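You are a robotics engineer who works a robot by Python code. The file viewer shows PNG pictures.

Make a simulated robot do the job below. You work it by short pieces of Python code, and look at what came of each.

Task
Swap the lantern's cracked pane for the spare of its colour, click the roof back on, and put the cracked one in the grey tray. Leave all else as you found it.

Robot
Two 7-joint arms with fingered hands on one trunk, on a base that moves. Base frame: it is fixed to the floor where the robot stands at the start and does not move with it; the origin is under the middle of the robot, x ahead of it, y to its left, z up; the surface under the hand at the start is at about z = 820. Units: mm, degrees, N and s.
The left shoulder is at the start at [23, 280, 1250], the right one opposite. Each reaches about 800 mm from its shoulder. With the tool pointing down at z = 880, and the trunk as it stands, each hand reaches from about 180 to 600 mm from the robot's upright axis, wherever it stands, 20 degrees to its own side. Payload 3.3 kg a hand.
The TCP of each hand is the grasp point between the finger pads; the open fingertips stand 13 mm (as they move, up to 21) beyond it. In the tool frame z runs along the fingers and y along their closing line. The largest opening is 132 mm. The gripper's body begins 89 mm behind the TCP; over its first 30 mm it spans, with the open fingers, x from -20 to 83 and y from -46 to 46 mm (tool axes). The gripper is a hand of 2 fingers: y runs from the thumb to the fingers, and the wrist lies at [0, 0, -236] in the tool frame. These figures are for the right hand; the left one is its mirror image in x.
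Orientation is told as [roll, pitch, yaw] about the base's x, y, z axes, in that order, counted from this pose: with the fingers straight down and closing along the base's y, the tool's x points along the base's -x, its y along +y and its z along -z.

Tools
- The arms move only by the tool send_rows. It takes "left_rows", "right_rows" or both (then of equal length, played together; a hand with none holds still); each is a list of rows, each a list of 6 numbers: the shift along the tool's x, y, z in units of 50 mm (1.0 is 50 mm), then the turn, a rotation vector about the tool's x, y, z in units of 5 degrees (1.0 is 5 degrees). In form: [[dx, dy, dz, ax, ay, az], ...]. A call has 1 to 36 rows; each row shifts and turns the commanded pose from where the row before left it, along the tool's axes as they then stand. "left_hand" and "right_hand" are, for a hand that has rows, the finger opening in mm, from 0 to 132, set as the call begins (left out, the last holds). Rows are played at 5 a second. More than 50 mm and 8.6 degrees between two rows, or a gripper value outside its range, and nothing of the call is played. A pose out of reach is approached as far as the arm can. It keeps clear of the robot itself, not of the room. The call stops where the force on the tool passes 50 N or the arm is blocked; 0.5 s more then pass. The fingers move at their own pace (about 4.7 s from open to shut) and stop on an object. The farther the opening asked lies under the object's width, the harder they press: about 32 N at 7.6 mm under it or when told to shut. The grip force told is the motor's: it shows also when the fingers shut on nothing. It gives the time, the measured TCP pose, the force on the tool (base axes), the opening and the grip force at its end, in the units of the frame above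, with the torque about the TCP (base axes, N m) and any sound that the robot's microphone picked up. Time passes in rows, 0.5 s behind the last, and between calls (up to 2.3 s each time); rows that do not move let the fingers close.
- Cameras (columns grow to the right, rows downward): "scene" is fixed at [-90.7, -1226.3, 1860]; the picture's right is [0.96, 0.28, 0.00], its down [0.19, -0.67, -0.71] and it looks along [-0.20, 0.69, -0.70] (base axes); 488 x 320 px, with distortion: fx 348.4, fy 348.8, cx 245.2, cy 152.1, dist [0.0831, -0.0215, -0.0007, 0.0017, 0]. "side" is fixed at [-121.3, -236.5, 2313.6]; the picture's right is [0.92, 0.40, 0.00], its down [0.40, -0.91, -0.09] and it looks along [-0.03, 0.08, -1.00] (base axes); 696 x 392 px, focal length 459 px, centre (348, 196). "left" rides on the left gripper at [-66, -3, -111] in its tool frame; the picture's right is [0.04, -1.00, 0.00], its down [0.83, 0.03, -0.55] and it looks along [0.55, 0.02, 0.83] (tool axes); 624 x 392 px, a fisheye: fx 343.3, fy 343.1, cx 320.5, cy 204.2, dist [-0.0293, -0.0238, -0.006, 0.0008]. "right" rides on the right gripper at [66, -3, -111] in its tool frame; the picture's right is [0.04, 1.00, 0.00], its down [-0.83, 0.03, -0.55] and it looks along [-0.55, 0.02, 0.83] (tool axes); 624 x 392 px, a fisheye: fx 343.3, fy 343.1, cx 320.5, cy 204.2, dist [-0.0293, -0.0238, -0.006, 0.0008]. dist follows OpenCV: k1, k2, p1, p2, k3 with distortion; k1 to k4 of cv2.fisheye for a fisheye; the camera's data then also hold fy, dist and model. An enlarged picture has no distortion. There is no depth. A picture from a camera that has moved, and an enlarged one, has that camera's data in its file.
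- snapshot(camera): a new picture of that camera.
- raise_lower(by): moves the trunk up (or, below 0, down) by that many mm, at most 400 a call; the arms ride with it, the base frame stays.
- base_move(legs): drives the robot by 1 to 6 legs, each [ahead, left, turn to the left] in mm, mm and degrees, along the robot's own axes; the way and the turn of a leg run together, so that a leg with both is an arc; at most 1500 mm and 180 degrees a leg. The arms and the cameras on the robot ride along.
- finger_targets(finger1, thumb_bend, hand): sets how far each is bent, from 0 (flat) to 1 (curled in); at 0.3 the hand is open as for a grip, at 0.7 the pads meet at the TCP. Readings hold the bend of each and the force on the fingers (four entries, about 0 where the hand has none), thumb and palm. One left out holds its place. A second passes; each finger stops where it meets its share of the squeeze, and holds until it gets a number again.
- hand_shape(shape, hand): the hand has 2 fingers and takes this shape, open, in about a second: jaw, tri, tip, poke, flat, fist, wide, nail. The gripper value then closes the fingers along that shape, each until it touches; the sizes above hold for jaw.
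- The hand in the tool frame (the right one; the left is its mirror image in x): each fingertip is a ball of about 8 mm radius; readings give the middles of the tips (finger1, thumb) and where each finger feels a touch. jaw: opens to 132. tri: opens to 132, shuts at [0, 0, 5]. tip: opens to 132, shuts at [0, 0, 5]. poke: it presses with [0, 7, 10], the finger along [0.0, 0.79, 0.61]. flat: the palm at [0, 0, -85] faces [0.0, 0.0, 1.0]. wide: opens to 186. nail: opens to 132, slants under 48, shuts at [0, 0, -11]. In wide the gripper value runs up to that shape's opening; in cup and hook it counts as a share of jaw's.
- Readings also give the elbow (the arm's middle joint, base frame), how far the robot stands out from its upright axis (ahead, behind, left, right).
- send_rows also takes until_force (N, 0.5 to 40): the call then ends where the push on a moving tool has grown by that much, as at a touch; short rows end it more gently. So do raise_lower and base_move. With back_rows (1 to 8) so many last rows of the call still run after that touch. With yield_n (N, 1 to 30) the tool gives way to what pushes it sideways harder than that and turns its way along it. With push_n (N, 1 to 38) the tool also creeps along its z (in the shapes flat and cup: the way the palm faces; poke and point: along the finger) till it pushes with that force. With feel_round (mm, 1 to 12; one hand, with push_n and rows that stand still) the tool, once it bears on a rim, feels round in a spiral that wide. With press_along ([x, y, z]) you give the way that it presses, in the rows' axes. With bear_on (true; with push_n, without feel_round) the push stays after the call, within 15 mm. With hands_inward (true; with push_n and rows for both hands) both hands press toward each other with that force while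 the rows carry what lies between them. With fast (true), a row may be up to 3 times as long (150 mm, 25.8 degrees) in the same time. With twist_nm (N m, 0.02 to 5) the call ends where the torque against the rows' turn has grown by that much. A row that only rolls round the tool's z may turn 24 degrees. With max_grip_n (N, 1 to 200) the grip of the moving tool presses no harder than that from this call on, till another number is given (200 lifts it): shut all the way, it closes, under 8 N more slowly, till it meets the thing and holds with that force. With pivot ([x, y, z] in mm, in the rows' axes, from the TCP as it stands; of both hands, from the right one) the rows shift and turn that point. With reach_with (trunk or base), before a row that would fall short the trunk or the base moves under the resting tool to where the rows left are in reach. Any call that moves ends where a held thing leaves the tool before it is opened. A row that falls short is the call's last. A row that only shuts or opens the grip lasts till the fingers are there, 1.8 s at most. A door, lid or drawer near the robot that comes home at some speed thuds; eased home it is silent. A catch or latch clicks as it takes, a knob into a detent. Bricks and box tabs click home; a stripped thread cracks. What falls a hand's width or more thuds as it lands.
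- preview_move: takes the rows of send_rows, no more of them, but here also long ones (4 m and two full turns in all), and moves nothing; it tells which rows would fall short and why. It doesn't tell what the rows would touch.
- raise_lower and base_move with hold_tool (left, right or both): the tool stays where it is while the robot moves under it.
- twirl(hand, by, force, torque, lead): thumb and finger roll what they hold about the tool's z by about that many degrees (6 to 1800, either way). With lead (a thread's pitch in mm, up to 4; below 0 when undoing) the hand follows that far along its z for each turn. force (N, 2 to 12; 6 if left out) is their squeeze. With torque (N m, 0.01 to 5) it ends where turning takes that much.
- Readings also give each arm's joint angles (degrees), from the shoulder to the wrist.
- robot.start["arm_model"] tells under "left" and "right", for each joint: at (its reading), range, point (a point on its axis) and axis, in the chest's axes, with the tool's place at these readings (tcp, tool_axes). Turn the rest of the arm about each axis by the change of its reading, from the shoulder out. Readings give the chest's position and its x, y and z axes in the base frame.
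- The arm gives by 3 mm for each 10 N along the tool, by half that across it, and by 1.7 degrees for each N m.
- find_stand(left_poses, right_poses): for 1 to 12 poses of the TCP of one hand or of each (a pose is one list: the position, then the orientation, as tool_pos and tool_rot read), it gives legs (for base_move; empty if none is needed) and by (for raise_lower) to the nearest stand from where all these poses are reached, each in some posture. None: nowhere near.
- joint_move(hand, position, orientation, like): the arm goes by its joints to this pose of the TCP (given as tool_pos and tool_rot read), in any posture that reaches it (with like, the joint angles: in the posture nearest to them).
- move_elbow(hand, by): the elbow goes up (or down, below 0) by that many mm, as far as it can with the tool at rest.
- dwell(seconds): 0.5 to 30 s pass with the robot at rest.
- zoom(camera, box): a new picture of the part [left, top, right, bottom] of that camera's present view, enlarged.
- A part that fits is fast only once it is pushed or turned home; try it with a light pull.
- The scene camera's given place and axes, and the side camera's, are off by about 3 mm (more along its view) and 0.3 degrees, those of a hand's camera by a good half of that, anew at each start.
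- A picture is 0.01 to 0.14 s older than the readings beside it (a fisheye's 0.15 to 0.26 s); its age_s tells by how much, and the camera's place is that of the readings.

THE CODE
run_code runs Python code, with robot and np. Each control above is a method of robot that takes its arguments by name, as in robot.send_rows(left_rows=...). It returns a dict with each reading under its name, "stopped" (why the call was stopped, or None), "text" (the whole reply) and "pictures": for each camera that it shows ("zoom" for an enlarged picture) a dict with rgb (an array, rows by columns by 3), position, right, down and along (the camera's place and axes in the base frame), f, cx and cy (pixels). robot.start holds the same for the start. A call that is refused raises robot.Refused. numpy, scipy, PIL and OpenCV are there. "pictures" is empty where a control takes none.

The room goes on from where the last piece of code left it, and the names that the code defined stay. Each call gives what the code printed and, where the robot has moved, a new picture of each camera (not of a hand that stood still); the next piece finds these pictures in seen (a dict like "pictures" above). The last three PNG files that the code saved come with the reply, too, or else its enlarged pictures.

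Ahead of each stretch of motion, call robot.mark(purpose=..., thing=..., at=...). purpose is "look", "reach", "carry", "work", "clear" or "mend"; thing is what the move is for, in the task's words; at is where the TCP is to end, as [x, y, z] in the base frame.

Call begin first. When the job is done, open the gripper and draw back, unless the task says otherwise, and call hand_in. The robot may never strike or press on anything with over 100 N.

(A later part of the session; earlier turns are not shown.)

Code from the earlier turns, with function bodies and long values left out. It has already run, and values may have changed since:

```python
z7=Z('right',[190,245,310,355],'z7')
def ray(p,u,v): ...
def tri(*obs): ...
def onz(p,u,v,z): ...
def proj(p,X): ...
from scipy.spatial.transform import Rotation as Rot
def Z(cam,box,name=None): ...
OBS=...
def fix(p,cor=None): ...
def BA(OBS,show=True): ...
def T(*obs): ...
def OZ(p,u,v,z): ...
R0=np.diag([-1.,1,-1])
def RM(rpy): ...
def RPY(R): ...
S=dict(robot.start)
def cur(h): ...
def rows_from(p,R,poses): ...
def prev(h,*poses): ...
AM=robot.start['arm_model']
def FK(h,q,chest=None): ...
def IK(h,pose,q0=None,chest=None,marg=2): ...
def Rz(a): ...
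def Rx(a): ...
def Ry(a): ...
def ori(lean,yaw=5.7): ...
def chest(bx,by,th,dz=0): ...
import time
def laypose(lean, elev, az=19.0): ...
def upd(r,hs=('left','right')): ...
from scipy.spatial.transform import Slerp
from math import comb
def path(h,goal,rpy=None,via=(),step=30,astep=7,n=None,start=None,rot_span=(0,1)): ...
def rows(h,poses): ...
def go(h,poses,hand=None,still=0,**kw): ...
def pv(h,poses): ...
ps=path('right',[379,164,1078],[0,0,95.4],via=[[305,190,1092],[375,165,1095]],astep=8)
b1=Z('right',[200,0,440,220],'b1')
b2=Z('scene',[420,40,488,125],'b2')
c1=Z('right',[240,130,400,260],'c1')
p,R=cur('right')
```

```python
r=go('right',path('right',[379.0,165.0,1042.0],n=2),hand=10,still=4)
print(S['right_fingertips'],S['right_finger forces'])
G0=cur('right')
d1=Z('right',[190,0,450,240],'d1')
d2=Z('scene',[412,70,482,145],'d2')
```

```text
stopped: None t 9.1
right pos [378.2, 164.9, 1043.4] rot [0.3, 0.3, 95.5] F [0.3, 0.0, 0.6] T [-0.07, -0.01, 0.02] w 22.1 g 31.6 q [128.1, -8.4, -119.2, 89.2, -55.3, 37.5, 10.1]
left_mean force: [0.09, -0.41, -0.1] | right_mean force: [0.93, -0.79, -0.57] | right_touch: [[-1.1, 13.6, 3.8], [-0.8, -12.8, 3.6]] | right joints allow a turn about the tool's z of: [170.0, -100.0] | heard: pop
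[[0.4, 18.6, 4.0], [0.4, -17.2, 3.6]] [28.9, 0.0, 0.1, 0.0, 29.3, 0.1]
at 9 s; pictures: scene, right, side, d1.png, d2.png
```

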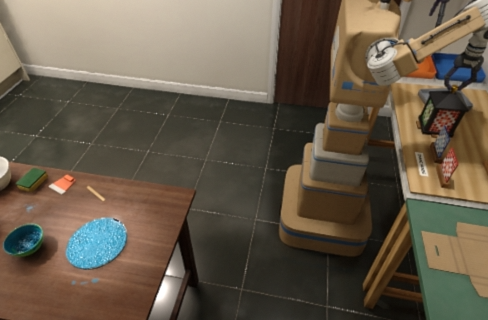

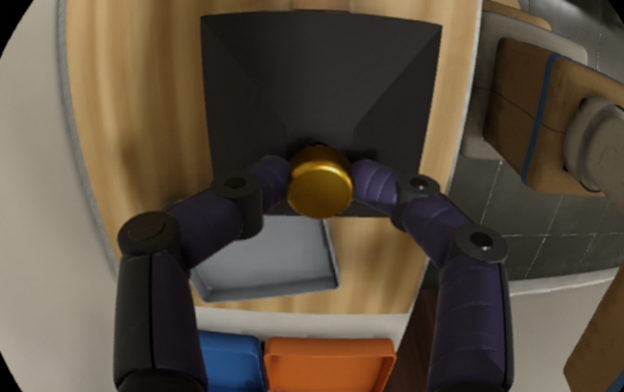

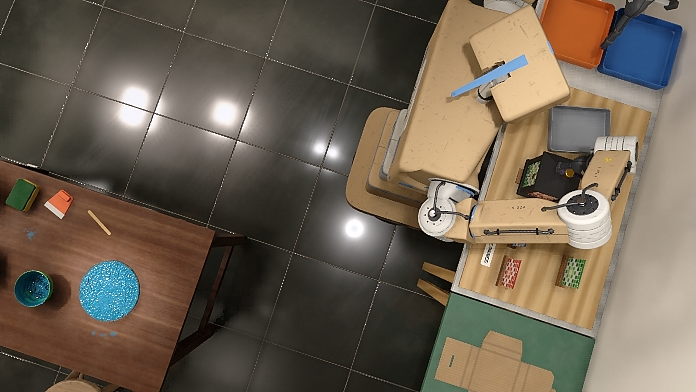

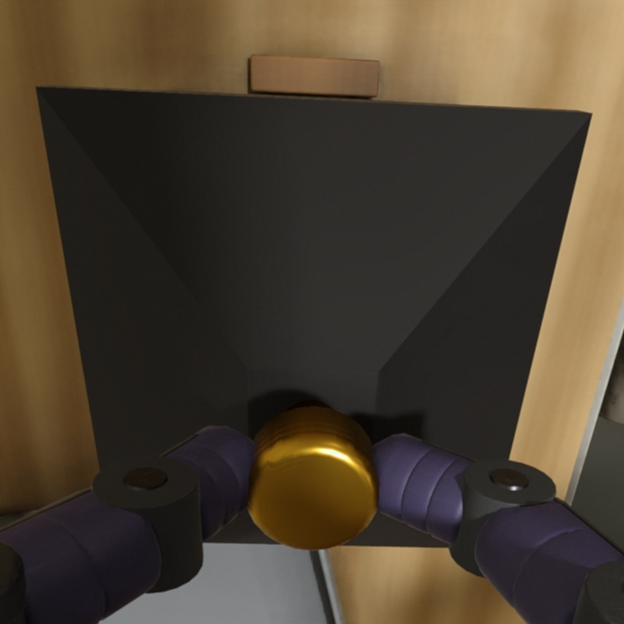

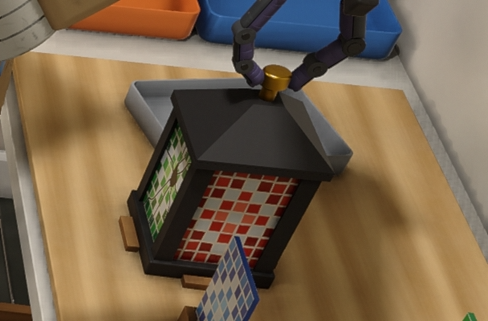

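```python
robot.mark(purpose='work',thing='lantern roof',at=[378,165,1088])
r=go('right',path('right',[378.5,164.9,1088],n=6))
d3=Z('scene',[412,60,482,140],'d3')
d4=Z('left',[540,0,624,130],'d4')
d5=Z('right',[190,0,450,240],'d5')
```

```text
stopped: None t 10.6
right pos [379.6, 166.0, 1087.3] rot [0.2, 0.3, 95.4] F [0.3, -0.2, -1.7] T [0.02, 0.0, 0.02] w 22.1 g 32.0 q [133.5, -7.9, -117.7, 86.7, -57.9, 44.2, 7.4]
right_touch: [[0.0, 12.5, 3.4], [-0.8, -12.1, 3.3]] | right joints allow a turn about the tool's z of: [170.0, -160.0]
at 11 s; pictures: scene, right, side, d3.png, d4.png, d5.png
```

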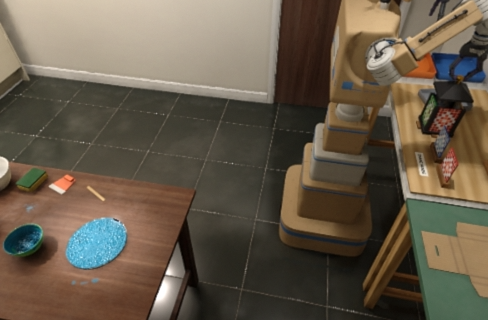

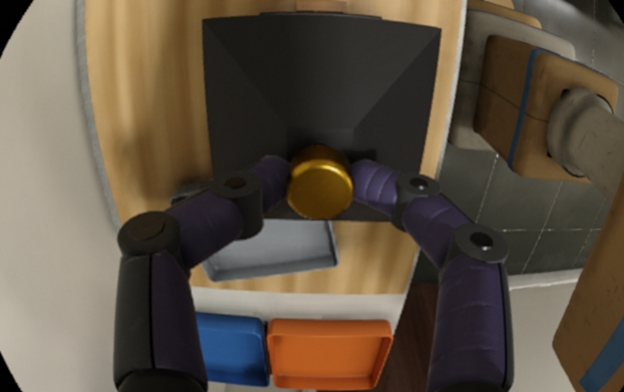

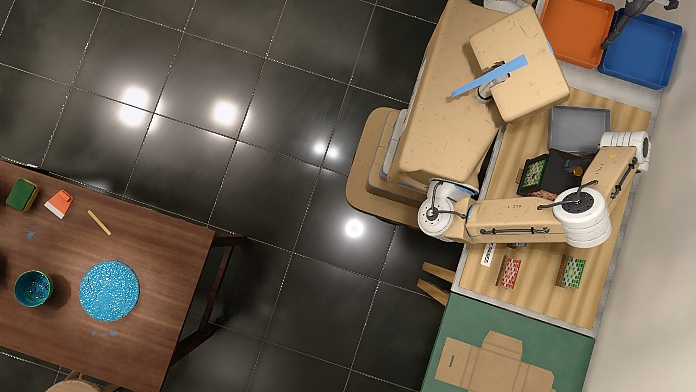

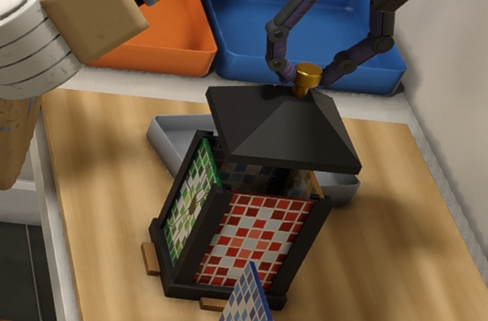

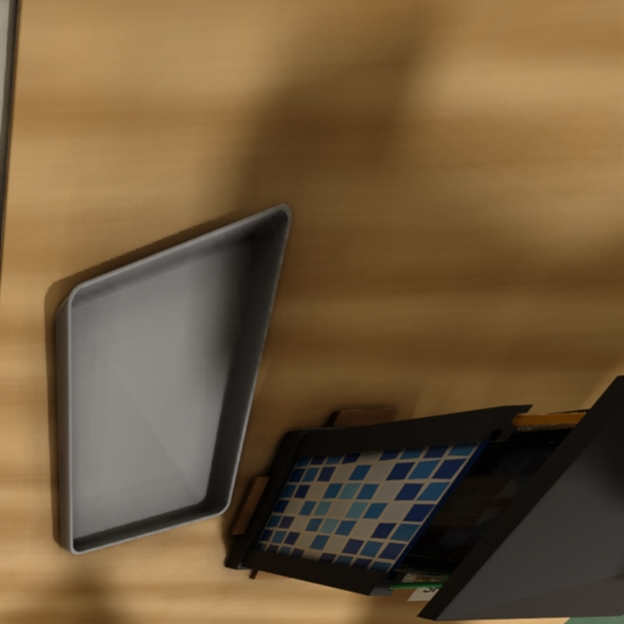

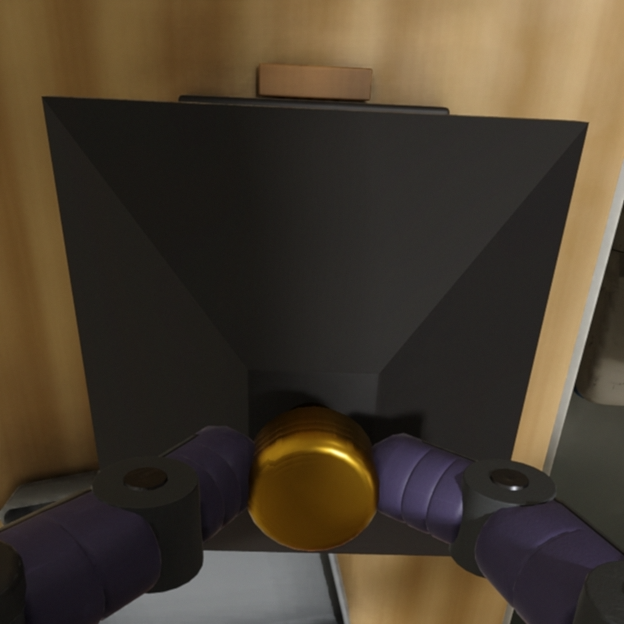

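```python
YAW=5.4
LC=np.array([378.6,164.2,0]);EX=Rz(YAW)@[1,0,0];EY=Rz(YAW)@[0,1,0]
def loc(X): return Rz(-YAW)@(np.array(X)-LC)
def wld(x,y,z): return LC+Rz(YAW)@np.array([x,y,z],float)
ps=path('right',[535,80,926],[0,0,95.4],via=[[490,110,1100],[545,78,1100],[537,80,1060]],step=32)
print([loc(q[0]).round() for q in ps])
if pv('right',ps+[(np.array([535,80,900.]),ps[-1][1])]):
    robot.mark(purpose='carry',thing='lantern roof',at=[535,80,910])
    r=go('right',ps)
    r=go('right',path('right',[535,80,898],n=10),until_force=3)
    e1=Z('scene',[425,90,488,170],'e1')
```

```text
[array([  11.,   -5., 1089.]), array([  32.,  -18., 1091.]), array([  58.,  -35., 1093.]), array([  83.,  -51., 1094.]), array([ 108.,  -68., 1091.]), array([ 131.,  -84., 1079.]), array([ 145.,  -94., 1054.]), array([ 148.,  -98., 1024.]), array([149., -98., 993.]), array([148., -99., 963.]), array([148., -99., 938.]), array([148., -99., 926.])]
every row is in reach
right fingertips at the last pose, as now bent (base frame): [[517.0, 77.0, 896.0], [552.0, 80.0, 896.0]]
stopped: None t 13.6
right pos [535.4, 79.0, 925.1] rot [-0.1, 0.3, 95.5] F [-0.5, 0.1, -2.5] T [0.0, -0.01, 0.01] w 22.2 g 32.5 q [99.7, -9.4, -136.5, 42.2, -60.1, 40.0, -30.4]
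right_touch: [[-1.2, 13.3, 4.0], [-1.6, -12.0, 3.7]] | right joints allow a turn about the tool's z of: [90.0, -150.0]
stopped: stopped in row 9 (right hand): the force on the tool changed by as much as was asked; the commanded pose now lies on the row's line, as far along as the tool got t 15.9
right pos [535.4, 80.0, 909.3] rot [-0.1, 0.3, 95.5] F [1.0, -0.9, -2.3] T [-0.03, 0.04, 0.04] w 22.4 g 31.8 q [97.3, -9.9, -137.5, 40.6, -58.6, 39.4, -30.1]
right_touch: [[-1.1, 13.1, 4.2], [-0.9, -12.2, 4.3]] | right joints allow a turn about the tool's z of: [80.0, -150.0] | stopped in row 9 (right hand): the force on the tool changed by as much as was asked; the commanded pose now lies on the row's line, as far along as the tool got
at 16 s; pictures: scene, right, side, e1.png
```

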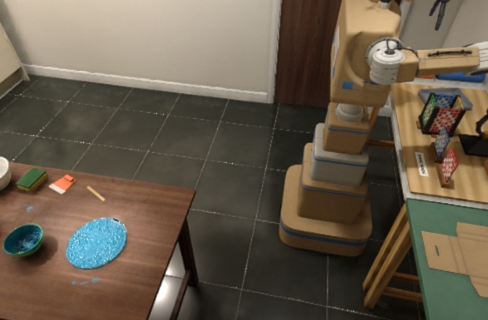

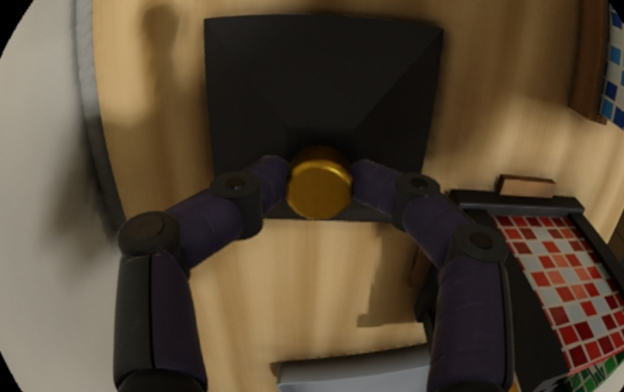

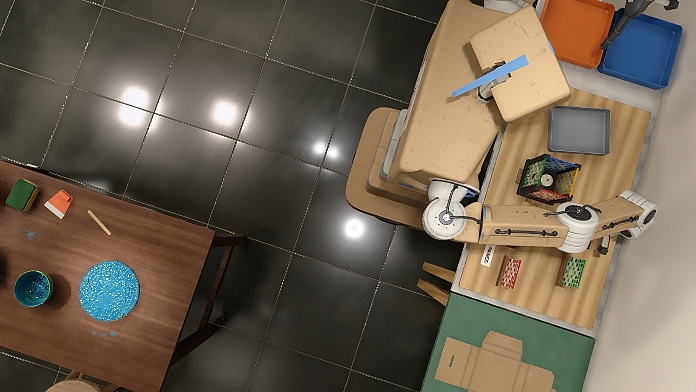

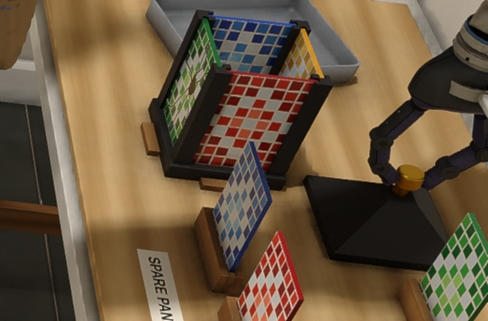

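```python
e2=Z('side',[515,145,585,210],'e2')
e3=Z('scene',[418,84,474,138],'e3')
e4=Z('right',[190,0,450,240],'e4')
```

```text
at 16 s; pictures: e2.png, e3.png, e4.png
```

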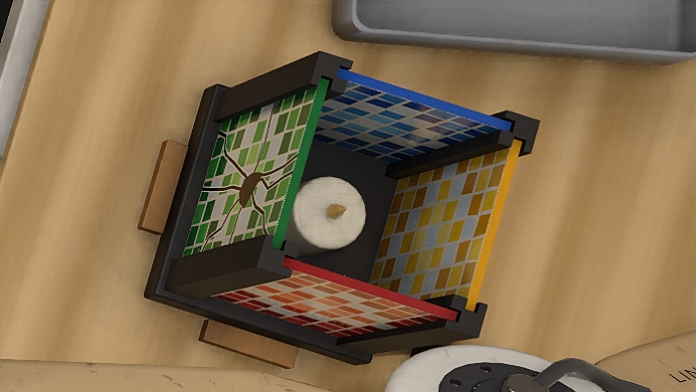

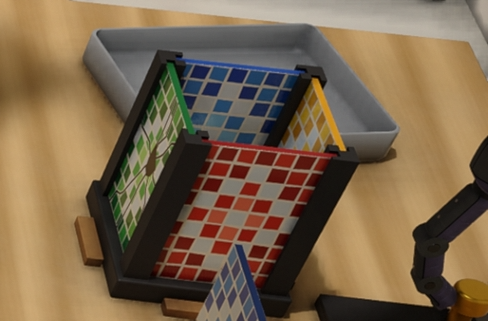

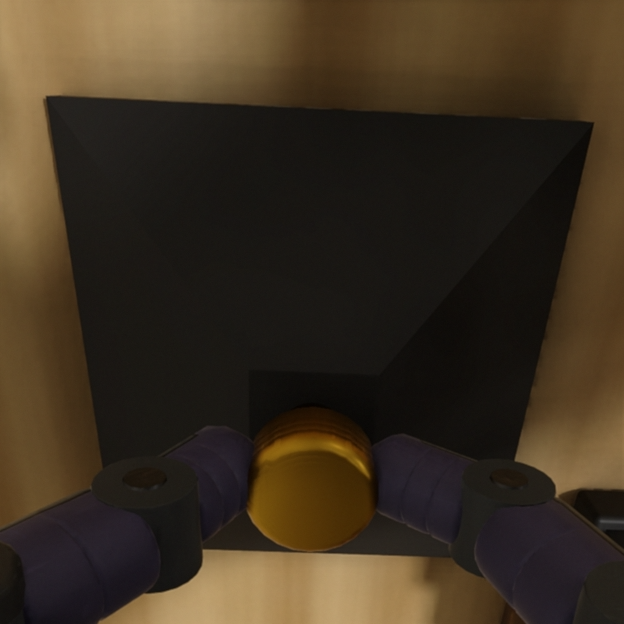

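```python
robot.mark(purpose='clear',thing='lantern roof',at=[535,80,909])
r=go('right',path('right',[535.4,80,908.5],n=1),hand=38,still=2)
ROOFP=cur('right')
e5=Z('right',[190,0,450,240],'e5')
ps=path('right',[550.6,-70,985],[0,0,95.6],via=[[535,80,990],[540,40,1015],[550,-65,1005]],step=32)
print([q[0].round() for q in ps])
if pv('right',ps):
    robot.mark(purpose='reach',thing='green spare pane',at=[551,-70,945])
    r=go('right',ps)
    f1=Z('right',[200,20,440,260],'f1')
```

```text
stopped: None t 18.0
right pos [534.6, 79.2, 906.6] rot [-0.2, 0.2, 95.4] F [0.2, -0.1, 0.1] T [-0.02, 0.02, 0.01] w 37.9 g 0.0 q [97.3, -9.3, -136.8, 41.5, -58.6, 38.4, -30.1]
left_mean force: [0.08, 0.26, 0.0] | right_mean force: [0.06, -0.15, 0.04] | right joints allow a turn about the tool's z of: [90.0, -150.0]
[array([535.,  79., 918.]), array([535.,  76., 941.]), array([537.,  65., 968.]), array([539.,  44., 988.]), array([542.,  18., 998.]), array([ 545.,  -11., 1001.]), array([548., -40., 999.]), array([550., -62., 993.]), array([551., -70., 985.])]
every row is in reach
right fingertips at the last pose, as now bent (base frame): [[524.0, -73.0, 979.0], [578.0, -67.0, 981.0]]
stopped: None t 20.7
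right pos [551.7, -70.6, 985.8] rot [0.3, -0.2, 95.5] F [-0.1, 0.1, -0.1] T [0.0, 0.02, 0.0] w 37.9 g 0.1 q [110.3, 14.1, -133.5, 57.4, -66.3, 36.3, -45.7]
right joints allow a turn about the tool's z of: [230.0, -130.0]
at 21 s; pictures: scene, right, side, e5.png, f1.png
```

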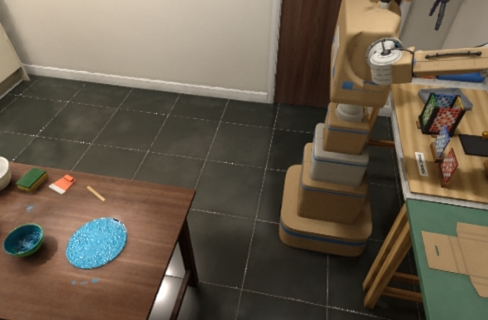

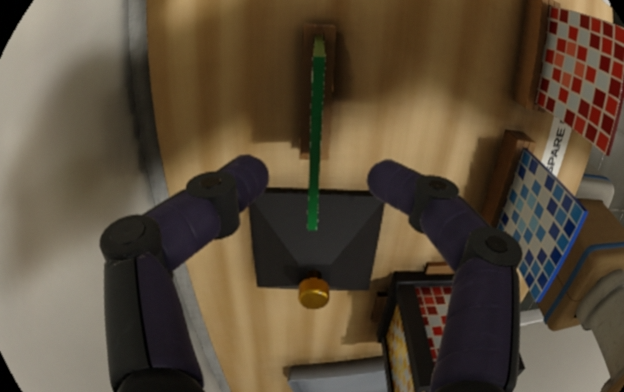

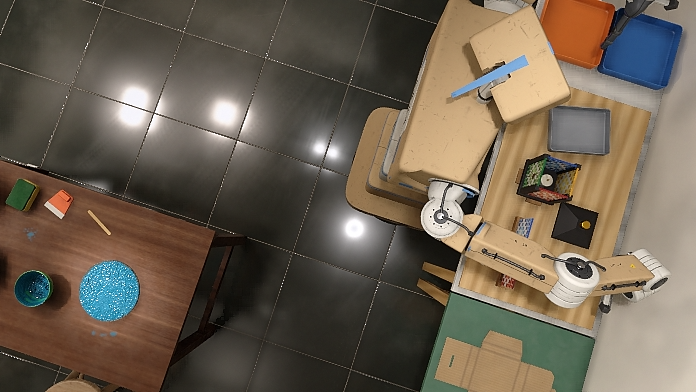

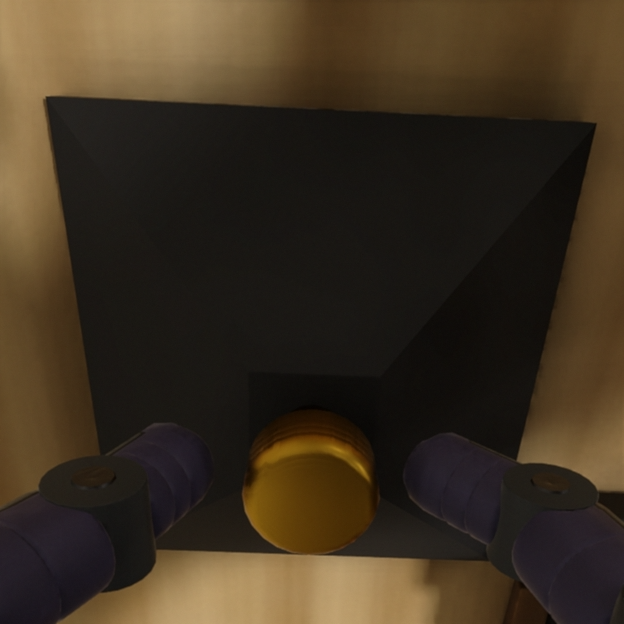

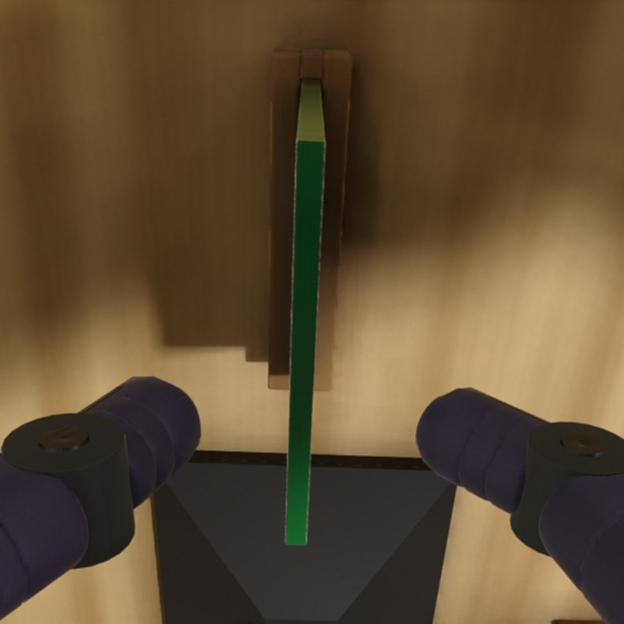

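```python
print('spare',onz(f1,311,141,955),onz(f1,296,545,955),'thick',onz(f1,297,141,955),onz(f1,326,141,955))
print(tri((f1,311,141),(z7,117,494)),tri((f1,296,545),(z7,485,484)))
A=T((e2,324,79),(e3,170,63));B=T((e2,277,246),(e3,191,134));print(A,B,loc(A[0]),loc(B[0]))
tgt=np.r_[wld(-49.5,18,1030),ori(-15,YAW)]
qb,e=IK('left',tgt,[112,0,-100,97,-58,20,15]);print(tgt,qb,e)
qa=np.array(S['left_joint angles'])
for t in np.linspace(0,1,11):
    p,R,pts=FK('left',qa+(qb-qa)*t);print(p.round(),R[:,2],pts[3].round())
print(robot.find_stand(left_poses=[list(tgt),list(np.r_[wld(-49.5,0,960),ori(-15,YAW)]),list(np.r_[wld(-49.5,0,1100),ori(-15,YAW)])])['text'])
```

```text
spare [ 556.2 -114.2  955. ] [547.6 -24.7 955. ] thick [ 558.6 -113.9  955. ] [ 553.6 -114.6  955. ]
(array([ 556.1, -114.4,  954.3]), [0.3, 0.3]) (array([547.3, -26.3, 955.5]), [1.0, 1.0])
(array([326.8, 203.9, 973.3]), [0.7, 0.7]) (array([334.3, 118.1, 973.8]), [0.2, 0.2]) [-47.83  44.4  973.3 ] [-48.44 -41.73 973.8 ]
[ 327.63  177.46 1030.      0.     15.     95.4 ] [ 114.    3. -101.  104.  -60.   16.   16.] 0.0
[ 294.  570. 1134.] [-0.  0. -1.] [  82.  620. 1467.]
[ 288.  612. 1132.] [ 0.15 -0.15 -0.98] [  23.  669. 1430.]
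[ 288.  622. 1109.] [ 0.28 -0.32 -0.91] [ -12.  704. 1371.]
[ 305.  596. 1079.] [ 0.35 -0.49 -0.8 ] [ -15.  725. 1302.]
[ 334.  537. 1059.] [ 0.35 -0.65 -0.68] [  15.  730. 1239.]
[ 362.  454. 1055.] [ 0.28 -0.77 -0.58] [  70.  718. 1197.]
[ 374.  361. 1065.] [ 0.14 -0.83 -0.54] [ 138.  689. 1184.]
[ 366.  273. 1075.] [-0.   -0.82 -0.58] [ 205.  645. 1202.]
[ 344.  208. 1072.] [-0.1  -0.71 -0.7 ] [ 255.  589. 1245.]
[ 326.  176. 1054.] [-0.1  -0.51 -0.85] [ 280.  524. 1303.]
[ 333.  180. 1030.] [ 0.04 -0.25 -0.97] [ 276.  454. 1362.]
legs: []
by: 0.0
at 21 s; pictures: scene, side
```

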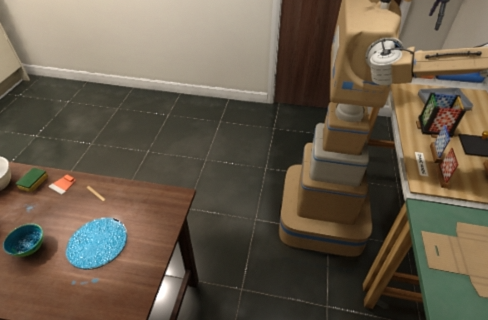

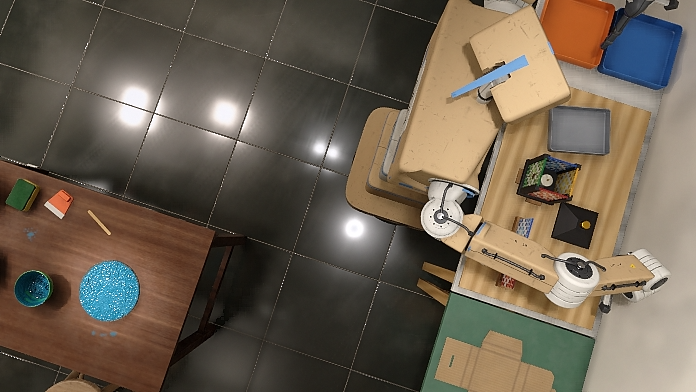

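```python
robot.mark(purpose='reach',thing='cracked pane',at=[330,160,960])
tgt=wld(-49,24,1050)
r=upd(robot.joint_move(hand='left',position=[float(x) for x in tgt],orientation=[0,15,95.4],like=[117,3,-101,103,-60,19,16]))
g1=Z('left',[200,30,440,260],'g1')
```

```text
Traceback (most recent call last):
  File "code25", line 4, in <module>
    r=upd(robot.joint_move(hand='left',position=[float(x) for x in tgt],orientation=[0,15,95.4],like=[117,3,-101,103,-60,19,16]))
          ~~~~~~~~~~~~~~~~^^^^^^^^^^^^^^^^^^^^^^^^^^^^^^^^^^^^^^^^^^^^^^^^^^^^^^^^^^^^^^^^^^^^^^^^^^^^^^^^^^^^^^^^^^^^^^^^^^^^^^
Refused: it found no way there; nothing moved
at 21 s; pictures: scene, side
```

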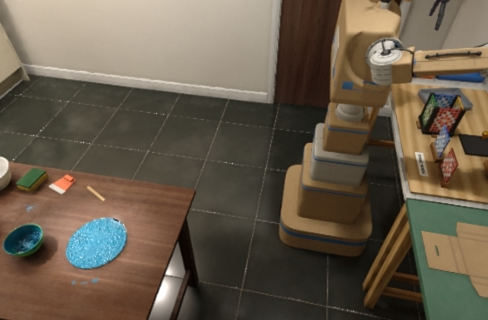

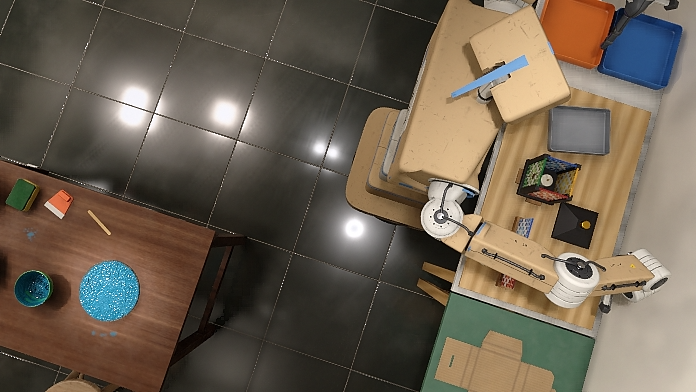

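```python
print(prev('left',list(tgt)+[0,15,95.4]))
qa=np.array(S['left_joint angles']);qb=np.array([117,3,-101,103,-60,19,16.])
ps=[FK('left',qa+(qb-qa)*t)[:2] for t in np.linspace(0,1,21)[1:]]
pv('left',ps)
```

```text
left hand would fall short: row 1 (row 1: joint 2, 5 at its end (1 is at the shoulder); short by 199.0 mm and 45.0 degrees; another posture of the arm reaches the last pose; with reach_with the robot looks for a place from which the rows are in reach)
left fingertips at the last pose, as now bent (base frame): [[254.0, 174.0, 1047.0], [402.0, 188.0, 1047.0]]
every row is in reach
left fingertips at the last pose, as now bent (base frame): [[264.0, 172.0, 1042.0], [412.0, 188.0, 1045.0]]
at 21 s; pictures: scene, side
```

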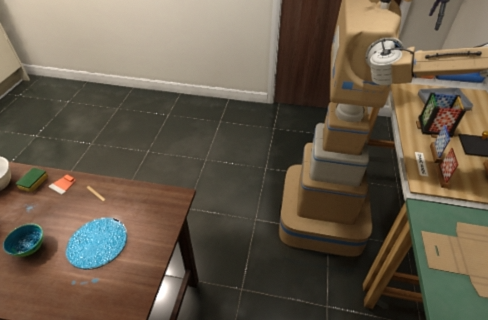

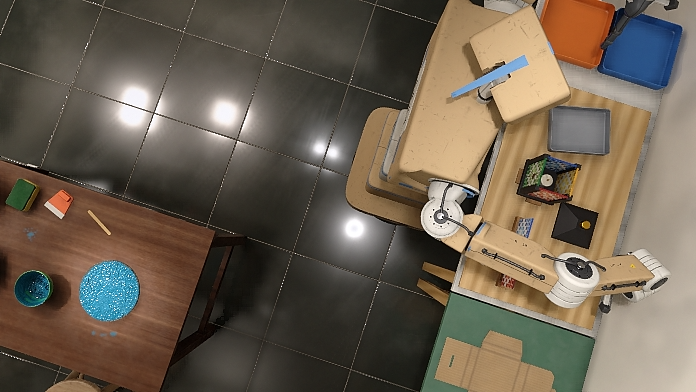

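```python
tgt=wld(-48.5,11,1002);Rt=RM([0,15,95.4])
qb,e=IK('left',np.r_[tgt,0,15,95.4],[112,3,-103,104,-58,14,16])
n=24
w=np.minimum(1,np.minimum(np.arange(1,n+1),np.arange(n,0,-1))/2.5);u=np.cumsum(w)/w.sum()
p0,R0_=cur('left');fa=FK('left',qa);fb=FK('left',qb)
ps=[]
for t in u:
    p,R,_=FK('left',qa+(qb-qa)*t)
    dR=Rot.from_rotvec((1-t)*Rot.from_matrix(R0_@fa[1].T).as_rotvec()+t*Rot.from_matrix(Rt@fb[1].T).as_rotvec()).as_matrix()
    ps.append((p+(1-t)*(p0-fa[0])+t*(tgt-fb[0])+[0,0,20*np.sin(np.pi*t)**2],dR@Rot.from_matrix(R).as_matrix()))
rr=np.array(rows('left',ps));print(np.linalg.norm(rr[:,:3],axis=1).max()*50,np.linalg.norm(rr[:,3:],axis=1).max()*5)
print([q[0].round() for q in ps])
if pv('left',ps) and np.linalg.norm(rr[:,3:],axis=1).max()*5<8.6:
    r=go('left',ps,hand=30)
    g1=Z('left',[200,30,440,260],'g1')
```

```text
43.880234234049944 12.673111950740111
[array([ 297.,  583., 1132.]), array([ 295.,  600., 1133.]), array([ 291.,  616., 1129.]), array([ 290.,  625., 1121.]), array([ 291.,  627., 1111.]), array([ 295.,  621., 1099.]), array([ 303.,  609., 1086.]), array([ 314.,  588., 1075.]), array([ 327.,  562., 1066.]), array([ 340.,  529., 1060.]), array([ 353.,  492., 1057.]), array([ 364.,  451., 1057.]), array([ 372.,  408., 1059.]), array([ 376.,  364., 1062.]), array([ 375.,  322., 1065.]), array([ 370.,  282., 1066.]), array([ 361.,  246., 1065.]), array([ 350.,  215., 1061.]), array([ 339.,  191., 1053.]), array([ 329.,  174., 1042.]), array([ 323.,  165., 1029.]), array([ 322.,  163., 1016.]), array([ 326.,  167., 1006.]), array([ 329.,  171., 1002.])]
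every row is in reach
left fingertips at the last pose, as now bent (base frame): [[256.0, 161.0, 999.0], [404.0, 175.0, 999.0]]
at 21 s; pictures: scene, side
```

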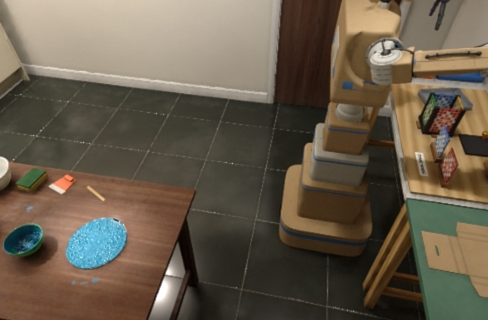

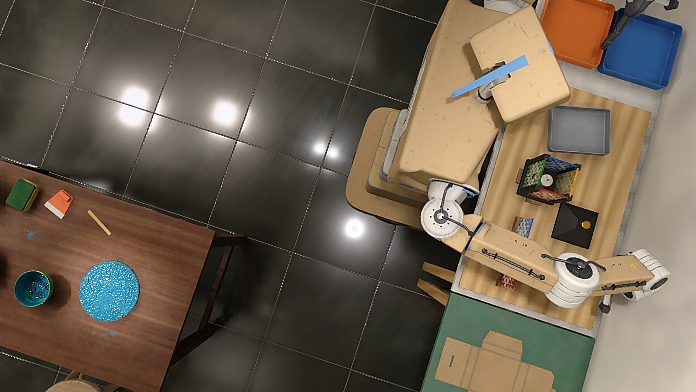

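```python
def lpath(bump,n=22,dip=0):
    base=path('left',tgt,[0,15,95.4],via=[[310,560,1090-dip],[345,300,1070-dip],[330,185,1065]],n=n)
    w=np.minimum(1,np.minimum(np.arange(1,n+1),np.arange(n,0,-1))/2.5);u=np.cumsum(w)/w.sum()
    out=[]
    for (p,_),t in zip(base,u):
        lean=-(15*t+bump*np.sin(np.pi*t**0.8))
        out.append((p,Rz(5.9-.5*t)@Rx(lean)@Rz(90*t)@R0))
    return out
for bump in (15,25,35,45):
    ps=lpath(bump,24)
    rr=np.array(rows('left',ps));print(bump,np.linalg.norm(rr[:,:3],axis=1).max()*50,np.linalg.norm(rr[:,3:],axis=1).max()*5)
    pv('left',ps)
```

```text
15 19.570995976051872 5.165962836179002
left hand would fall short: row 16, 17, 18, 19, 20, 21, 22, 23, 24 (row 16: joint 1, 2 at its end (1 is at the shoulder); short by 13.0 mm and 2.0 degrees; another posture of the arm reaches the last pose; with reach_with the robot looks for a place from which the rows are in reach)
left fingertips at the last pose, as now bent (base frame): [[256.0, 161.0, 999.0], [405.0, 176.0, 999.0]]
25 19.570995976051876 6.409150492917188
left hand would fall short: row 17, 18, 19, 20, 21, 22, 23, 24 (row 17: joint 1, 2 at its end (1 is at the shoulder); short by 5.0 mm and 1.0 degrees; another posture of the arm reaches the last pose; with reach_with the robot looks for a place from which the rows are in reach)
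left fingertips at the last pose, as now bent (base frame): [[256.0, 161.0, 999.0], [404.0, 176.0, 999.0]]
35 19.570995976051872 7.842160764180161
left hand would fall short: row 18, 19, 20, 21, 22, 23, 24 (row 18: joint 1, 2 at its end (1 is at the shoulder); short by 5.0 mm and 1.0 degrees; another posture of the arm reaches the last pose; with reach_with the robot looks for a place from which the rows are in reach)
left fingertips at the last pose, as now bent (base frame): [[256.0, 161.0, 999.0], [404.0, 176.0, 999.0]]
45 19.570995976051876 9.378378646240774
left hand would fall short: row 19, 20, 21, 22, 23, 24 (row 19: joint 1, 2 at its end (1 is at the shoulder); short by 11.0 mm and 3.0 degrees; another posture of the arm reaches the last pose; with reach_with the robot looks for a place from which the rows are in reach)
left fingertips at the last pose, as now bent (base frame): [[256.0, 161.0, 999.0], [404.0, 175.0, 999.0]]
at 21 s; pictures: scene, side
```

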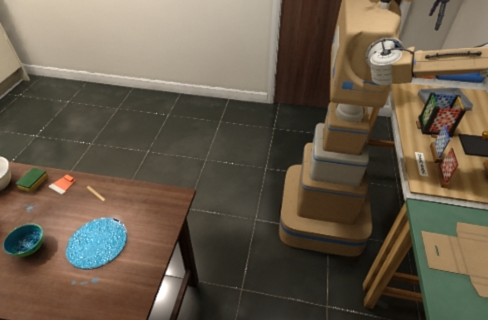

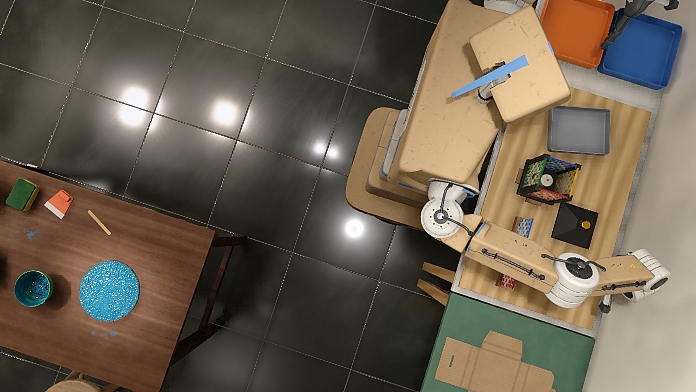

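```python
def jp(t):
    p,R,_=FK('left',qa+(qb-qa)*t)
    dR=Rot.from_rotvec((1-t)*Rot.from_matrix(R0_@fa[1].T).as_rotvec()+t*Rot.from_matrix(Rt@fb[1].T).as_rotvec()).as_matrix()
    p=p+(1-t)*(p0-fa[0])+t*(tgt-fb[0])+[0,0,20*np.sin(np.pi*t)**2]
    if t>.6:
        s=(t-.6)/.4; p=p+np.array([9,18,0])*(s**3*(1-s))/.1055
    return p,dR@Rot.from_matrix(R).as_matrix()
def resample(f,step=38,astep=8.0):
    tt=np.linspace(0,1,300);Q=[f(t) for t in tt]
    c=np.r_[0,np.cumsum([max(np.linalg.norm(b[0]-a[0])/step,np.degrees(Rot.from_matrix(a[1].T@b[1]).magnitude())/astep) for a,b in zip(Q,Q[1:])])]
    n=int(np.ceil(c[-1]+1.6))
    w=np.minimum(1,np.minimum(np.arange(1,n+1),np.arange(n,0,-1))/2.5);u=np.cumsum(w)/w.sum()
    return [f(np.interp(x*c[-1],c,tt)) for x in u]
ps=resample(jp);print(len(ps),[q[0].round() for q in ps[-8:]])
if pv('left',ps) and len(ps)<=36:
    r=go('left',ps,hand=30)
    g1=Z('left',[200,30,440,260],'g1')
```

```text
27 [array([ 369.,  277., 1066.]), array([ 360.,  241., 1064.]), array([ 347.,  209., 1056.]), array([ 337.,  191., 1042.]), array([ 331.,  182., 1028.]), array([ 329.,  177., 1014.]), array([ 329.,  173., 1005.]), array([ 329.,  171., 1002.])]
left hand would fall short: row 22, 23, 24, 25, 26, 27 (row 22: joint 1, 2 at its end (1 is at the shoulder); short by 22.0 mm and 4.0 degrees; another posture of the arm reaches the last pose; with reach_with the robot looks for a place from which the rows are in reach)
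left fingertips at the last pose, as now bent (base frame): [[256.0, 161.0, 999.0], [404.0, 175.0, 999.0]]
at 21 s; pictures: scene, side
```

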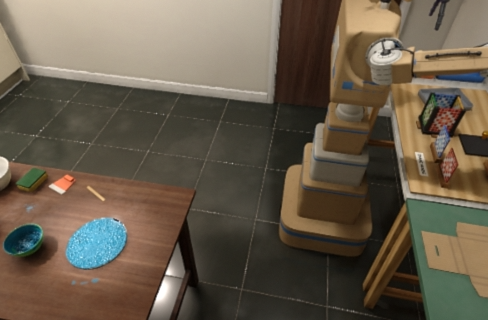

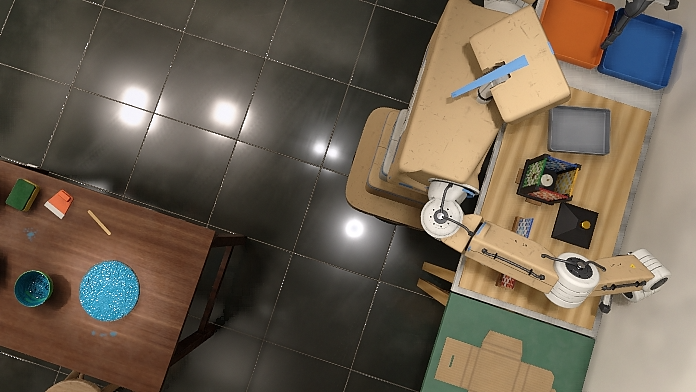

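```python
robot.mark(purpose='reach',thing='cracked pane',at=[330,160,960])
done=False
for lean,dy,z in [(15,24,1050),(20,35,1060),(25,45,1055),(30,60,1060),(35,80,1060),(40,120,1065),(50,170,1070)]:
    tg=wld(-48.5,dy,z);o=[0,lean,95.4]
    lk,e=IK('left',np.r_[tg,o],[105,15,-90,104,-58,22,0])
    for like in ([float(x) for x in lk],None):
        try:
            kw={} if like is None else {'like':like}
            r=robot.joint_move(hand='left',position=[float(x) for x in tg],orientation=o,**kw);done=True
        except robot.Refused as ex:
            print(lean,like,ex)
        if done: break
    if done: print('ok',lean,like);upd(r);break
```

```text
15 [112.0, 5.0, -94.0, 104.0, -68.0, 17.0, 14.0] it found no way there; nothing moved
15 None it found no way there; nothing moved
20 [110.0, 12.0, -92.0, 110.0, -65.0, 15.0, 14.0] it found no way there; nothing moved
20 None it found no way there; nothing moved
25 [107.0, 19.0, -91.0, 115.0, -62.0, 12.0, 12.0] it found no way there; nothing moved
25 None it found no way there; nothing moved
30 [105.0, 26.0, -90.0, 119.0, -59.0, 11.0, 9.0] it found no way there; nothing moved
30 None it found no way there; nothing moved
35 [102.0, 35.0, -89.0, 123.0, -55.0, 11.0, 5.0] it found no way there; nothing moved
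ok 35 None
stopped: None t 24.0
left pos [322.8, 239.3, 1057.6] rot [0.1, 34.8, 95.6] F [-0.1, 0.2, 0.3] T [-0.01, 0.02, -0.02] w 132.0 g 0.1 q [-65.5, 146.5, 74.5, 124.9, -41.2, 12.1, 8.6]
right pos [551.9, -70.6, 985.6] rot [0.3, -0.2, 95.5] F [0.1, 0.0, -0.1] T [-0.03, -0.02, 0.0] w 37.9 g 0.1 q [110.4, 14.1, -133.4, 57.6, -66.3, 36.3, -45.6]
at 24 s; pictures: scene, left, side
```

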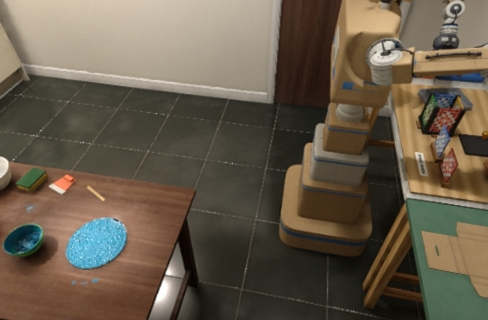

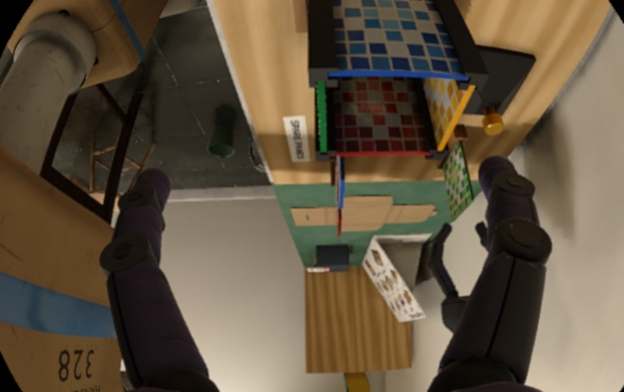

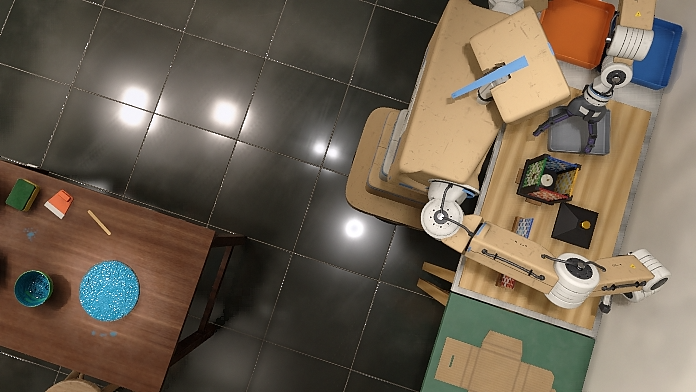

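```python
g0=Z('left',[290,40,500,180],'g0')
p0,R0_=cur('left')
def loop(V,lean,pitch,dz=25):
    RV=Rz(5.6)@Ry(-pitch)@Rx(-lean)@Rz(90)@R0
    V=np.array(V,float)
    s1=Slerp([0,1],Rot.from_matrix([R0_,RV]));s2=Slerp([0,1],Rot.from_matrix([RV,Rt]))
    def f(t):
        if t<.5:
            s=np.sin(np.pi*t);return p0+(V-p0)*s+np.array([-dz,0,dz*.5])*np.sin(2*np.pi*t)*s,s1(min(1,s)).as_matrix()
        s=np.sin(np.pi*t);return tgt+(V-tgt)*s+np.array([-dz,0,dz*.5])*np.sin(2*np.pi*t)*s+[0,0,45*s*(1-s)**4/.082],s2(np.clip(1-s,0,1)).as_matrix()
    return resample(f,step=42)
t0=time.time()
for V in ([300,450,1060],[300,500,1060],[300,550,1060],[260,450,1060],[260,500,1060],[300,450,1000],[300,500,1000],[260,400,1040]):
    o=[]
    for lean,pitch in ((35,0),(35,25),(50,0),(50,30),(35,45),(50,50)):
        ps=loop(V,lean,pitch)
        t=robot.preview_move(left_rows=rows('left',ps))['text']
        o.append(('OK%d'%len(ps)) if t.startswith('every') else t.split('(')[1][:24])
    print(V,o)
print(time.time()-t0)
```

```text
[300, 450, 1060] ['row 11: joint 1, 2 at it', 'row 11: joint 1, 2 at it', 'row 12: joint 1, 2 at it', 'row 12: joint 1, 2 at it', 'row 4: joint 4 at its en', 'row 4: joint 4 at its en']
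[300, 500, 1060] ['row 13: joint 1, 2 at it', 'row 13: joint 1, 2 at it', 'row 14: joint 1, 2 at it', 'row 14: joint 1, 2 at it', 'row 4: joint 4 at its en', 'OK18']
[300, 550, 1060] ['row 16: joint 1, 2 at it', 'row 16: joint 1, 2 at it', 'row 16: joint 1, 2 at it', 'row 17: joint 1, 2 at it', 'row 5: joint 4 at its en', 'row 17: joint 1, 2 at it']
[260, 450, 1060] ['row 11: joint 1, 2 at it', 'row 4: joint 4 at its en', 'row 12: joint 1, 2 at it', 'row 4: joint 4 at its en', 'row 3: joint 4 at its en', 'row 4: joint 4 at its en']
[260, 500, 1060] ['row 14: joint 1, 2 at it', 'row 5: joint 4 at its en', 'row 15: joint 1, 2 at it', 'row 15: joint 1, 2 at it', 'row 4: joint 4 at its en', 'row 4: joint 4 at its en']
[300, 450, 1000] ['row 11: joint 1, 2 at it', 'row 11: joint 1, 2 at it', 'row 12: joint 1, 2 at it', 'row 12: joint 1, 2 at it', 'row 4: joint 2, 4 at its', 'row 5: joint 4 at its en']
[300, 500, 1000] ['row 13: joint 1, 2 at it', 'row 13: joint 1, 2 at it', 'row 14: joint 1, 2 at it', 'row 14: joint 1, 2 at it', 'row 4: joint 4 at its en', 'row 15: joint 1, 2 at it']
[260, 400, 1040] ['row 9: joint 1, 2 at its', 'row 3: joint 4 at its en', 'row 10: joint 1, 2 at it', 'row 3: joint 4 at its en', 'row 3: joint 4 at its en', 'row 4: joint 4 at its en']
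14.126959085464478
at 24 s; pictures: scene, side, g0.png
```

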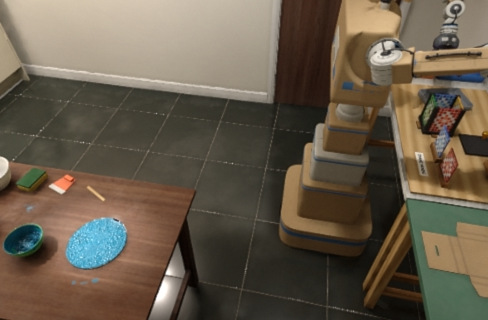

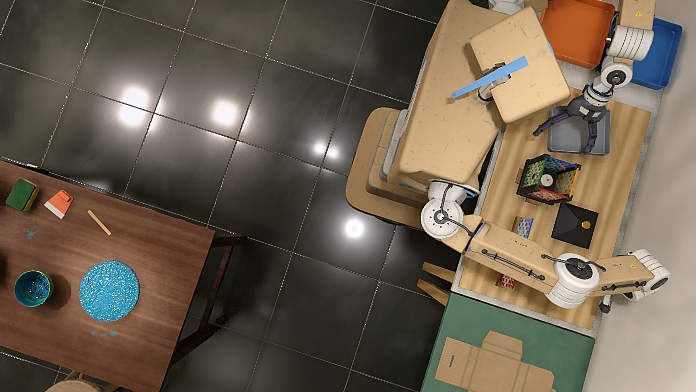

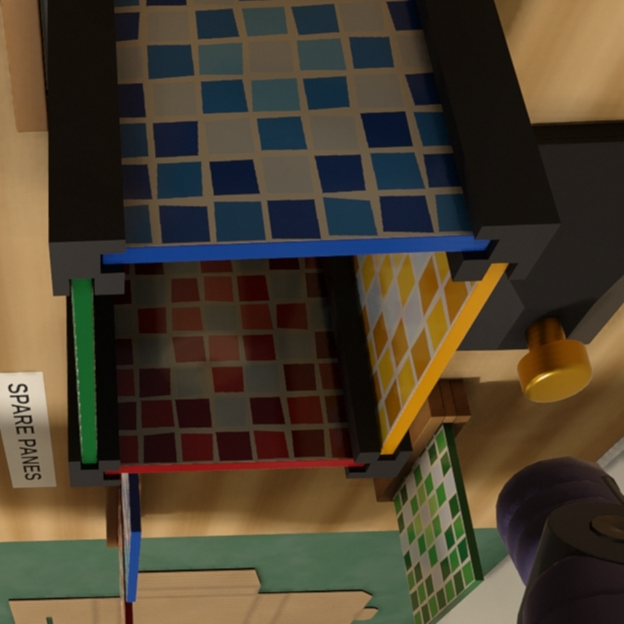

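```python
from scipy.optimize import minimize
qa=np.array(S['left_joint angles']);lo,hi=np.array(AM['left']['range']).T
def cost(q,wa):
    F=[FK('left',qa+(q-qa)*t) for t in np.linspace(0,1,7)]
    Pn=[f[0] for f in F]+[tgt];Rn=[f[1] for f in F]+[Rt]
    L=sum(np.linalg.norm(b-a) for a,b in zip(Pn,Pn[1:]))
    A=sum(np.degrees(Rot.from_matrix(a.T@b).magnitude()) for a,b in zip(Rn,Rn[1:]))
    return L+wa*A+sum(max(0,1030-p[2])**2*.1+max(0,270-p[0])**2*.1 for p in Pn[:-1])
cands=[]
for j2,wa in ((50,3),(65,3),(75,3),(65,7),(75,7)):
    b=[(l+6,h-6) for l,h in zip(lo,hi)];b[1]=(0,j2);b[0]=(35,120)
    s=minimize(cost,[45,j2,-40,125,-50,20,-30],args=(wa,),bounds=b,method='L-BFGS-B')
    cands.append(s.x);print(j2,wa,s.x.round(),round(s.fun))
    for t in np.linspace(0,1,5):
        p,R,pts=FK('left',qa+(s.x-qa)*t);print('   ',p.round(),R[:,2],RPY(R).round(),pts[3].round())
```

```text
50 3 [ 35.  50. -10. 138. -78.  15. -24.] 1071
    [ 320.  238. 1062.] [ 0.06 -0.57 -0.82] [-0. 35. 96.] [ 230.  600. 1348.]
    [ 369.  439. 1090.] [ 0.36 -0.35 -0.87] [-13.  27. 110.] [ 110.  683. 1372.]
    [ 336.  522. 1084.] [ 0.46 -0.36 -0.81] [-12.  34. 121.] [  15.  726. 1299.]
    [ 315.  460. 1061.] [ 0.43 -0.6  -0.68] [ -7.  47. 116.] [  16.  722. 1182.]
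    [ 289.  320. 1079.] [ 0.19 -0.82 -0.54] [-19.  55.  80.] [ 113.  670. 1109.]
65 3 [ 35.  65.  -4. 138. -75.  26. -24.] 992
    [ 320.  238. 1062.] [ 0.06 -0.57 -0.82] [-0. 35. 96.] [ 230.  600. 1348.]
    [ 362.  419. 1095.] [ 0.31 -0.36 -0.88] [-12.  26. 105.] [ 120.  672. 1384.]
    [ 331.  507. 1107.] [ 0.41 -0.36 -0.84] [-13.  30. 114.] [  26.  717. 1336.]
    [ 302.  480. 1093.] [ 0.39 -0.55 -0.73] [-10.  42. 110.] [   6.  730. 1240.]
    [ 278.  382. 1098.] [ 0.21 -0.76 -0.61] [-17.  50.  84.] [  72.  709. 1164.]
75 3 [ 35.  75.  -9. 138. -65.  28. -24.] 950
    [ 320.  238. 1062.] [ 0.06 -0.57 -0.82] [-0. 35. 96.] [ 230.  600. 1348.]
    [ 359.  405. 1092.] [ 0.29 -0.37 -0.88] [-11.  26. 103.] [ 128.  664. 1390.]
    [ 333.  493. 1110.] [ 0.39 -0.36 -0.85] [-14.  29. 110.] [  34.  708. 1358.]
    [ 303.  478. 1102.] [ 0.39 -0.55 -0.74] [-12.  40. 107.] [   0.  729. 1276.]
    [ 277.  394. 1106.] [ 0.23 -0.75 -0.62] [-18.  50.  84.] [  45.  723. 1201.]
65 7 [ 35.  65.  -8. 138. -78.  20. -27.] 1404
    [ 320.  238. 1062.] [ 0.06 -0.57 -0.82] [-0. 35. 96.] [ 230.  600. 1348.]
    [ 365.  428. 1089.] [ 0.33 -0.33 -0.89] [-13.  25. 106.] [ 121.  672. 1383.]
    [ 332.  524. 1094.] [ 0.42 -0.3  -0.86] [-15.  28. 115.] [  26.  717. 1335.]
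    [ 303.  497. 1069.] [ 0.4  -0.49 -0.78] [-11.  37. 111.] [   6.  730. 1238.]
    [ 284.  395. 1064.] [ 0.23 -0.69 -0.68] [-16.  45.  86.] [  73.  708. 1162.]
75 7 [ 35.  75.  -3. 138. -78.  28. -27.] 1313
    [ 320.  238. 1062.] [ 0.06 -0.57 -0.82] [-0. 35. 96.] [ 230.  600. 1348.]
    [ 359.  415. 1092.] [ 0.29 -0.33 -0.9 ] [-12.  23. 103.] [ 128.  664. 1391.]
    [ 327.  514. 1109.] [ 0.38 -0.29 -0.88] [-15.  25. 111.] [  34.  708. 1359.]
    [ 291.  509. 1094.] [ 0.37 -0.44 -0.82] [-13.  33. 108.] [  -1.  729. 1278.]
    [ 270.  437. 1085.] [ 0.24 -0.63 -0.74] [-15.  40.  89.] [  44.  724. 1204.]
at 24 s; pictures: none, as the robot has not moved
```

```python
done=False
for q in ([40,55,-15,135,-72,18,-24],cands[1],cands[3],cands[2],cands[4]):
    p,R,_=FK('left',q)
    robot.mark(purpose='mend',thing='cracked pane',at=[float(x) for x in p.round()])
    try:
        r=robot.joint_move(hand='left',position=[float(x) for x in p],orientation=[float(x) for x in RPY(R)],like=[float(x) for x in q]);done=True
    except robot.Refused as ex: print(q,ex)
    if done: upd(r);break
if done:
    ps=path('left',tgt,[0,15,95.4],via=[wld(-50,30,1070)]);pv('left',ps)
```

```text
stopped: None t 27.2
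left pos [301.5, 328.1, 1097.0] rot [-19.6, 56.5, 79.9] F [0.0, 0.4, 0.2] T [-0.03, -0.03, 0.03] w 132.0 g 0.1 q [40.6, 55.1, -15.5, 135.8, -71.7, 17.9, -22.9]
right pos [551.0, -69.3, 986.1] rot [0.3, -0.2, 95.5] F [0.6, 0.9, -0.4] T [0.01, 0.02, 0.0] w 37.9 g 0.0 q [110.3, 14.0, -133.4, 57.4, -66.4, 36.3, -45.7]
every row is in reach
left fingertips at the last pose, as now bent (base frame): [[256.0, 162.0, 997.0], [405.0, 176.0, 998.0]]
at 27 s; pictures: scene, left, side
```

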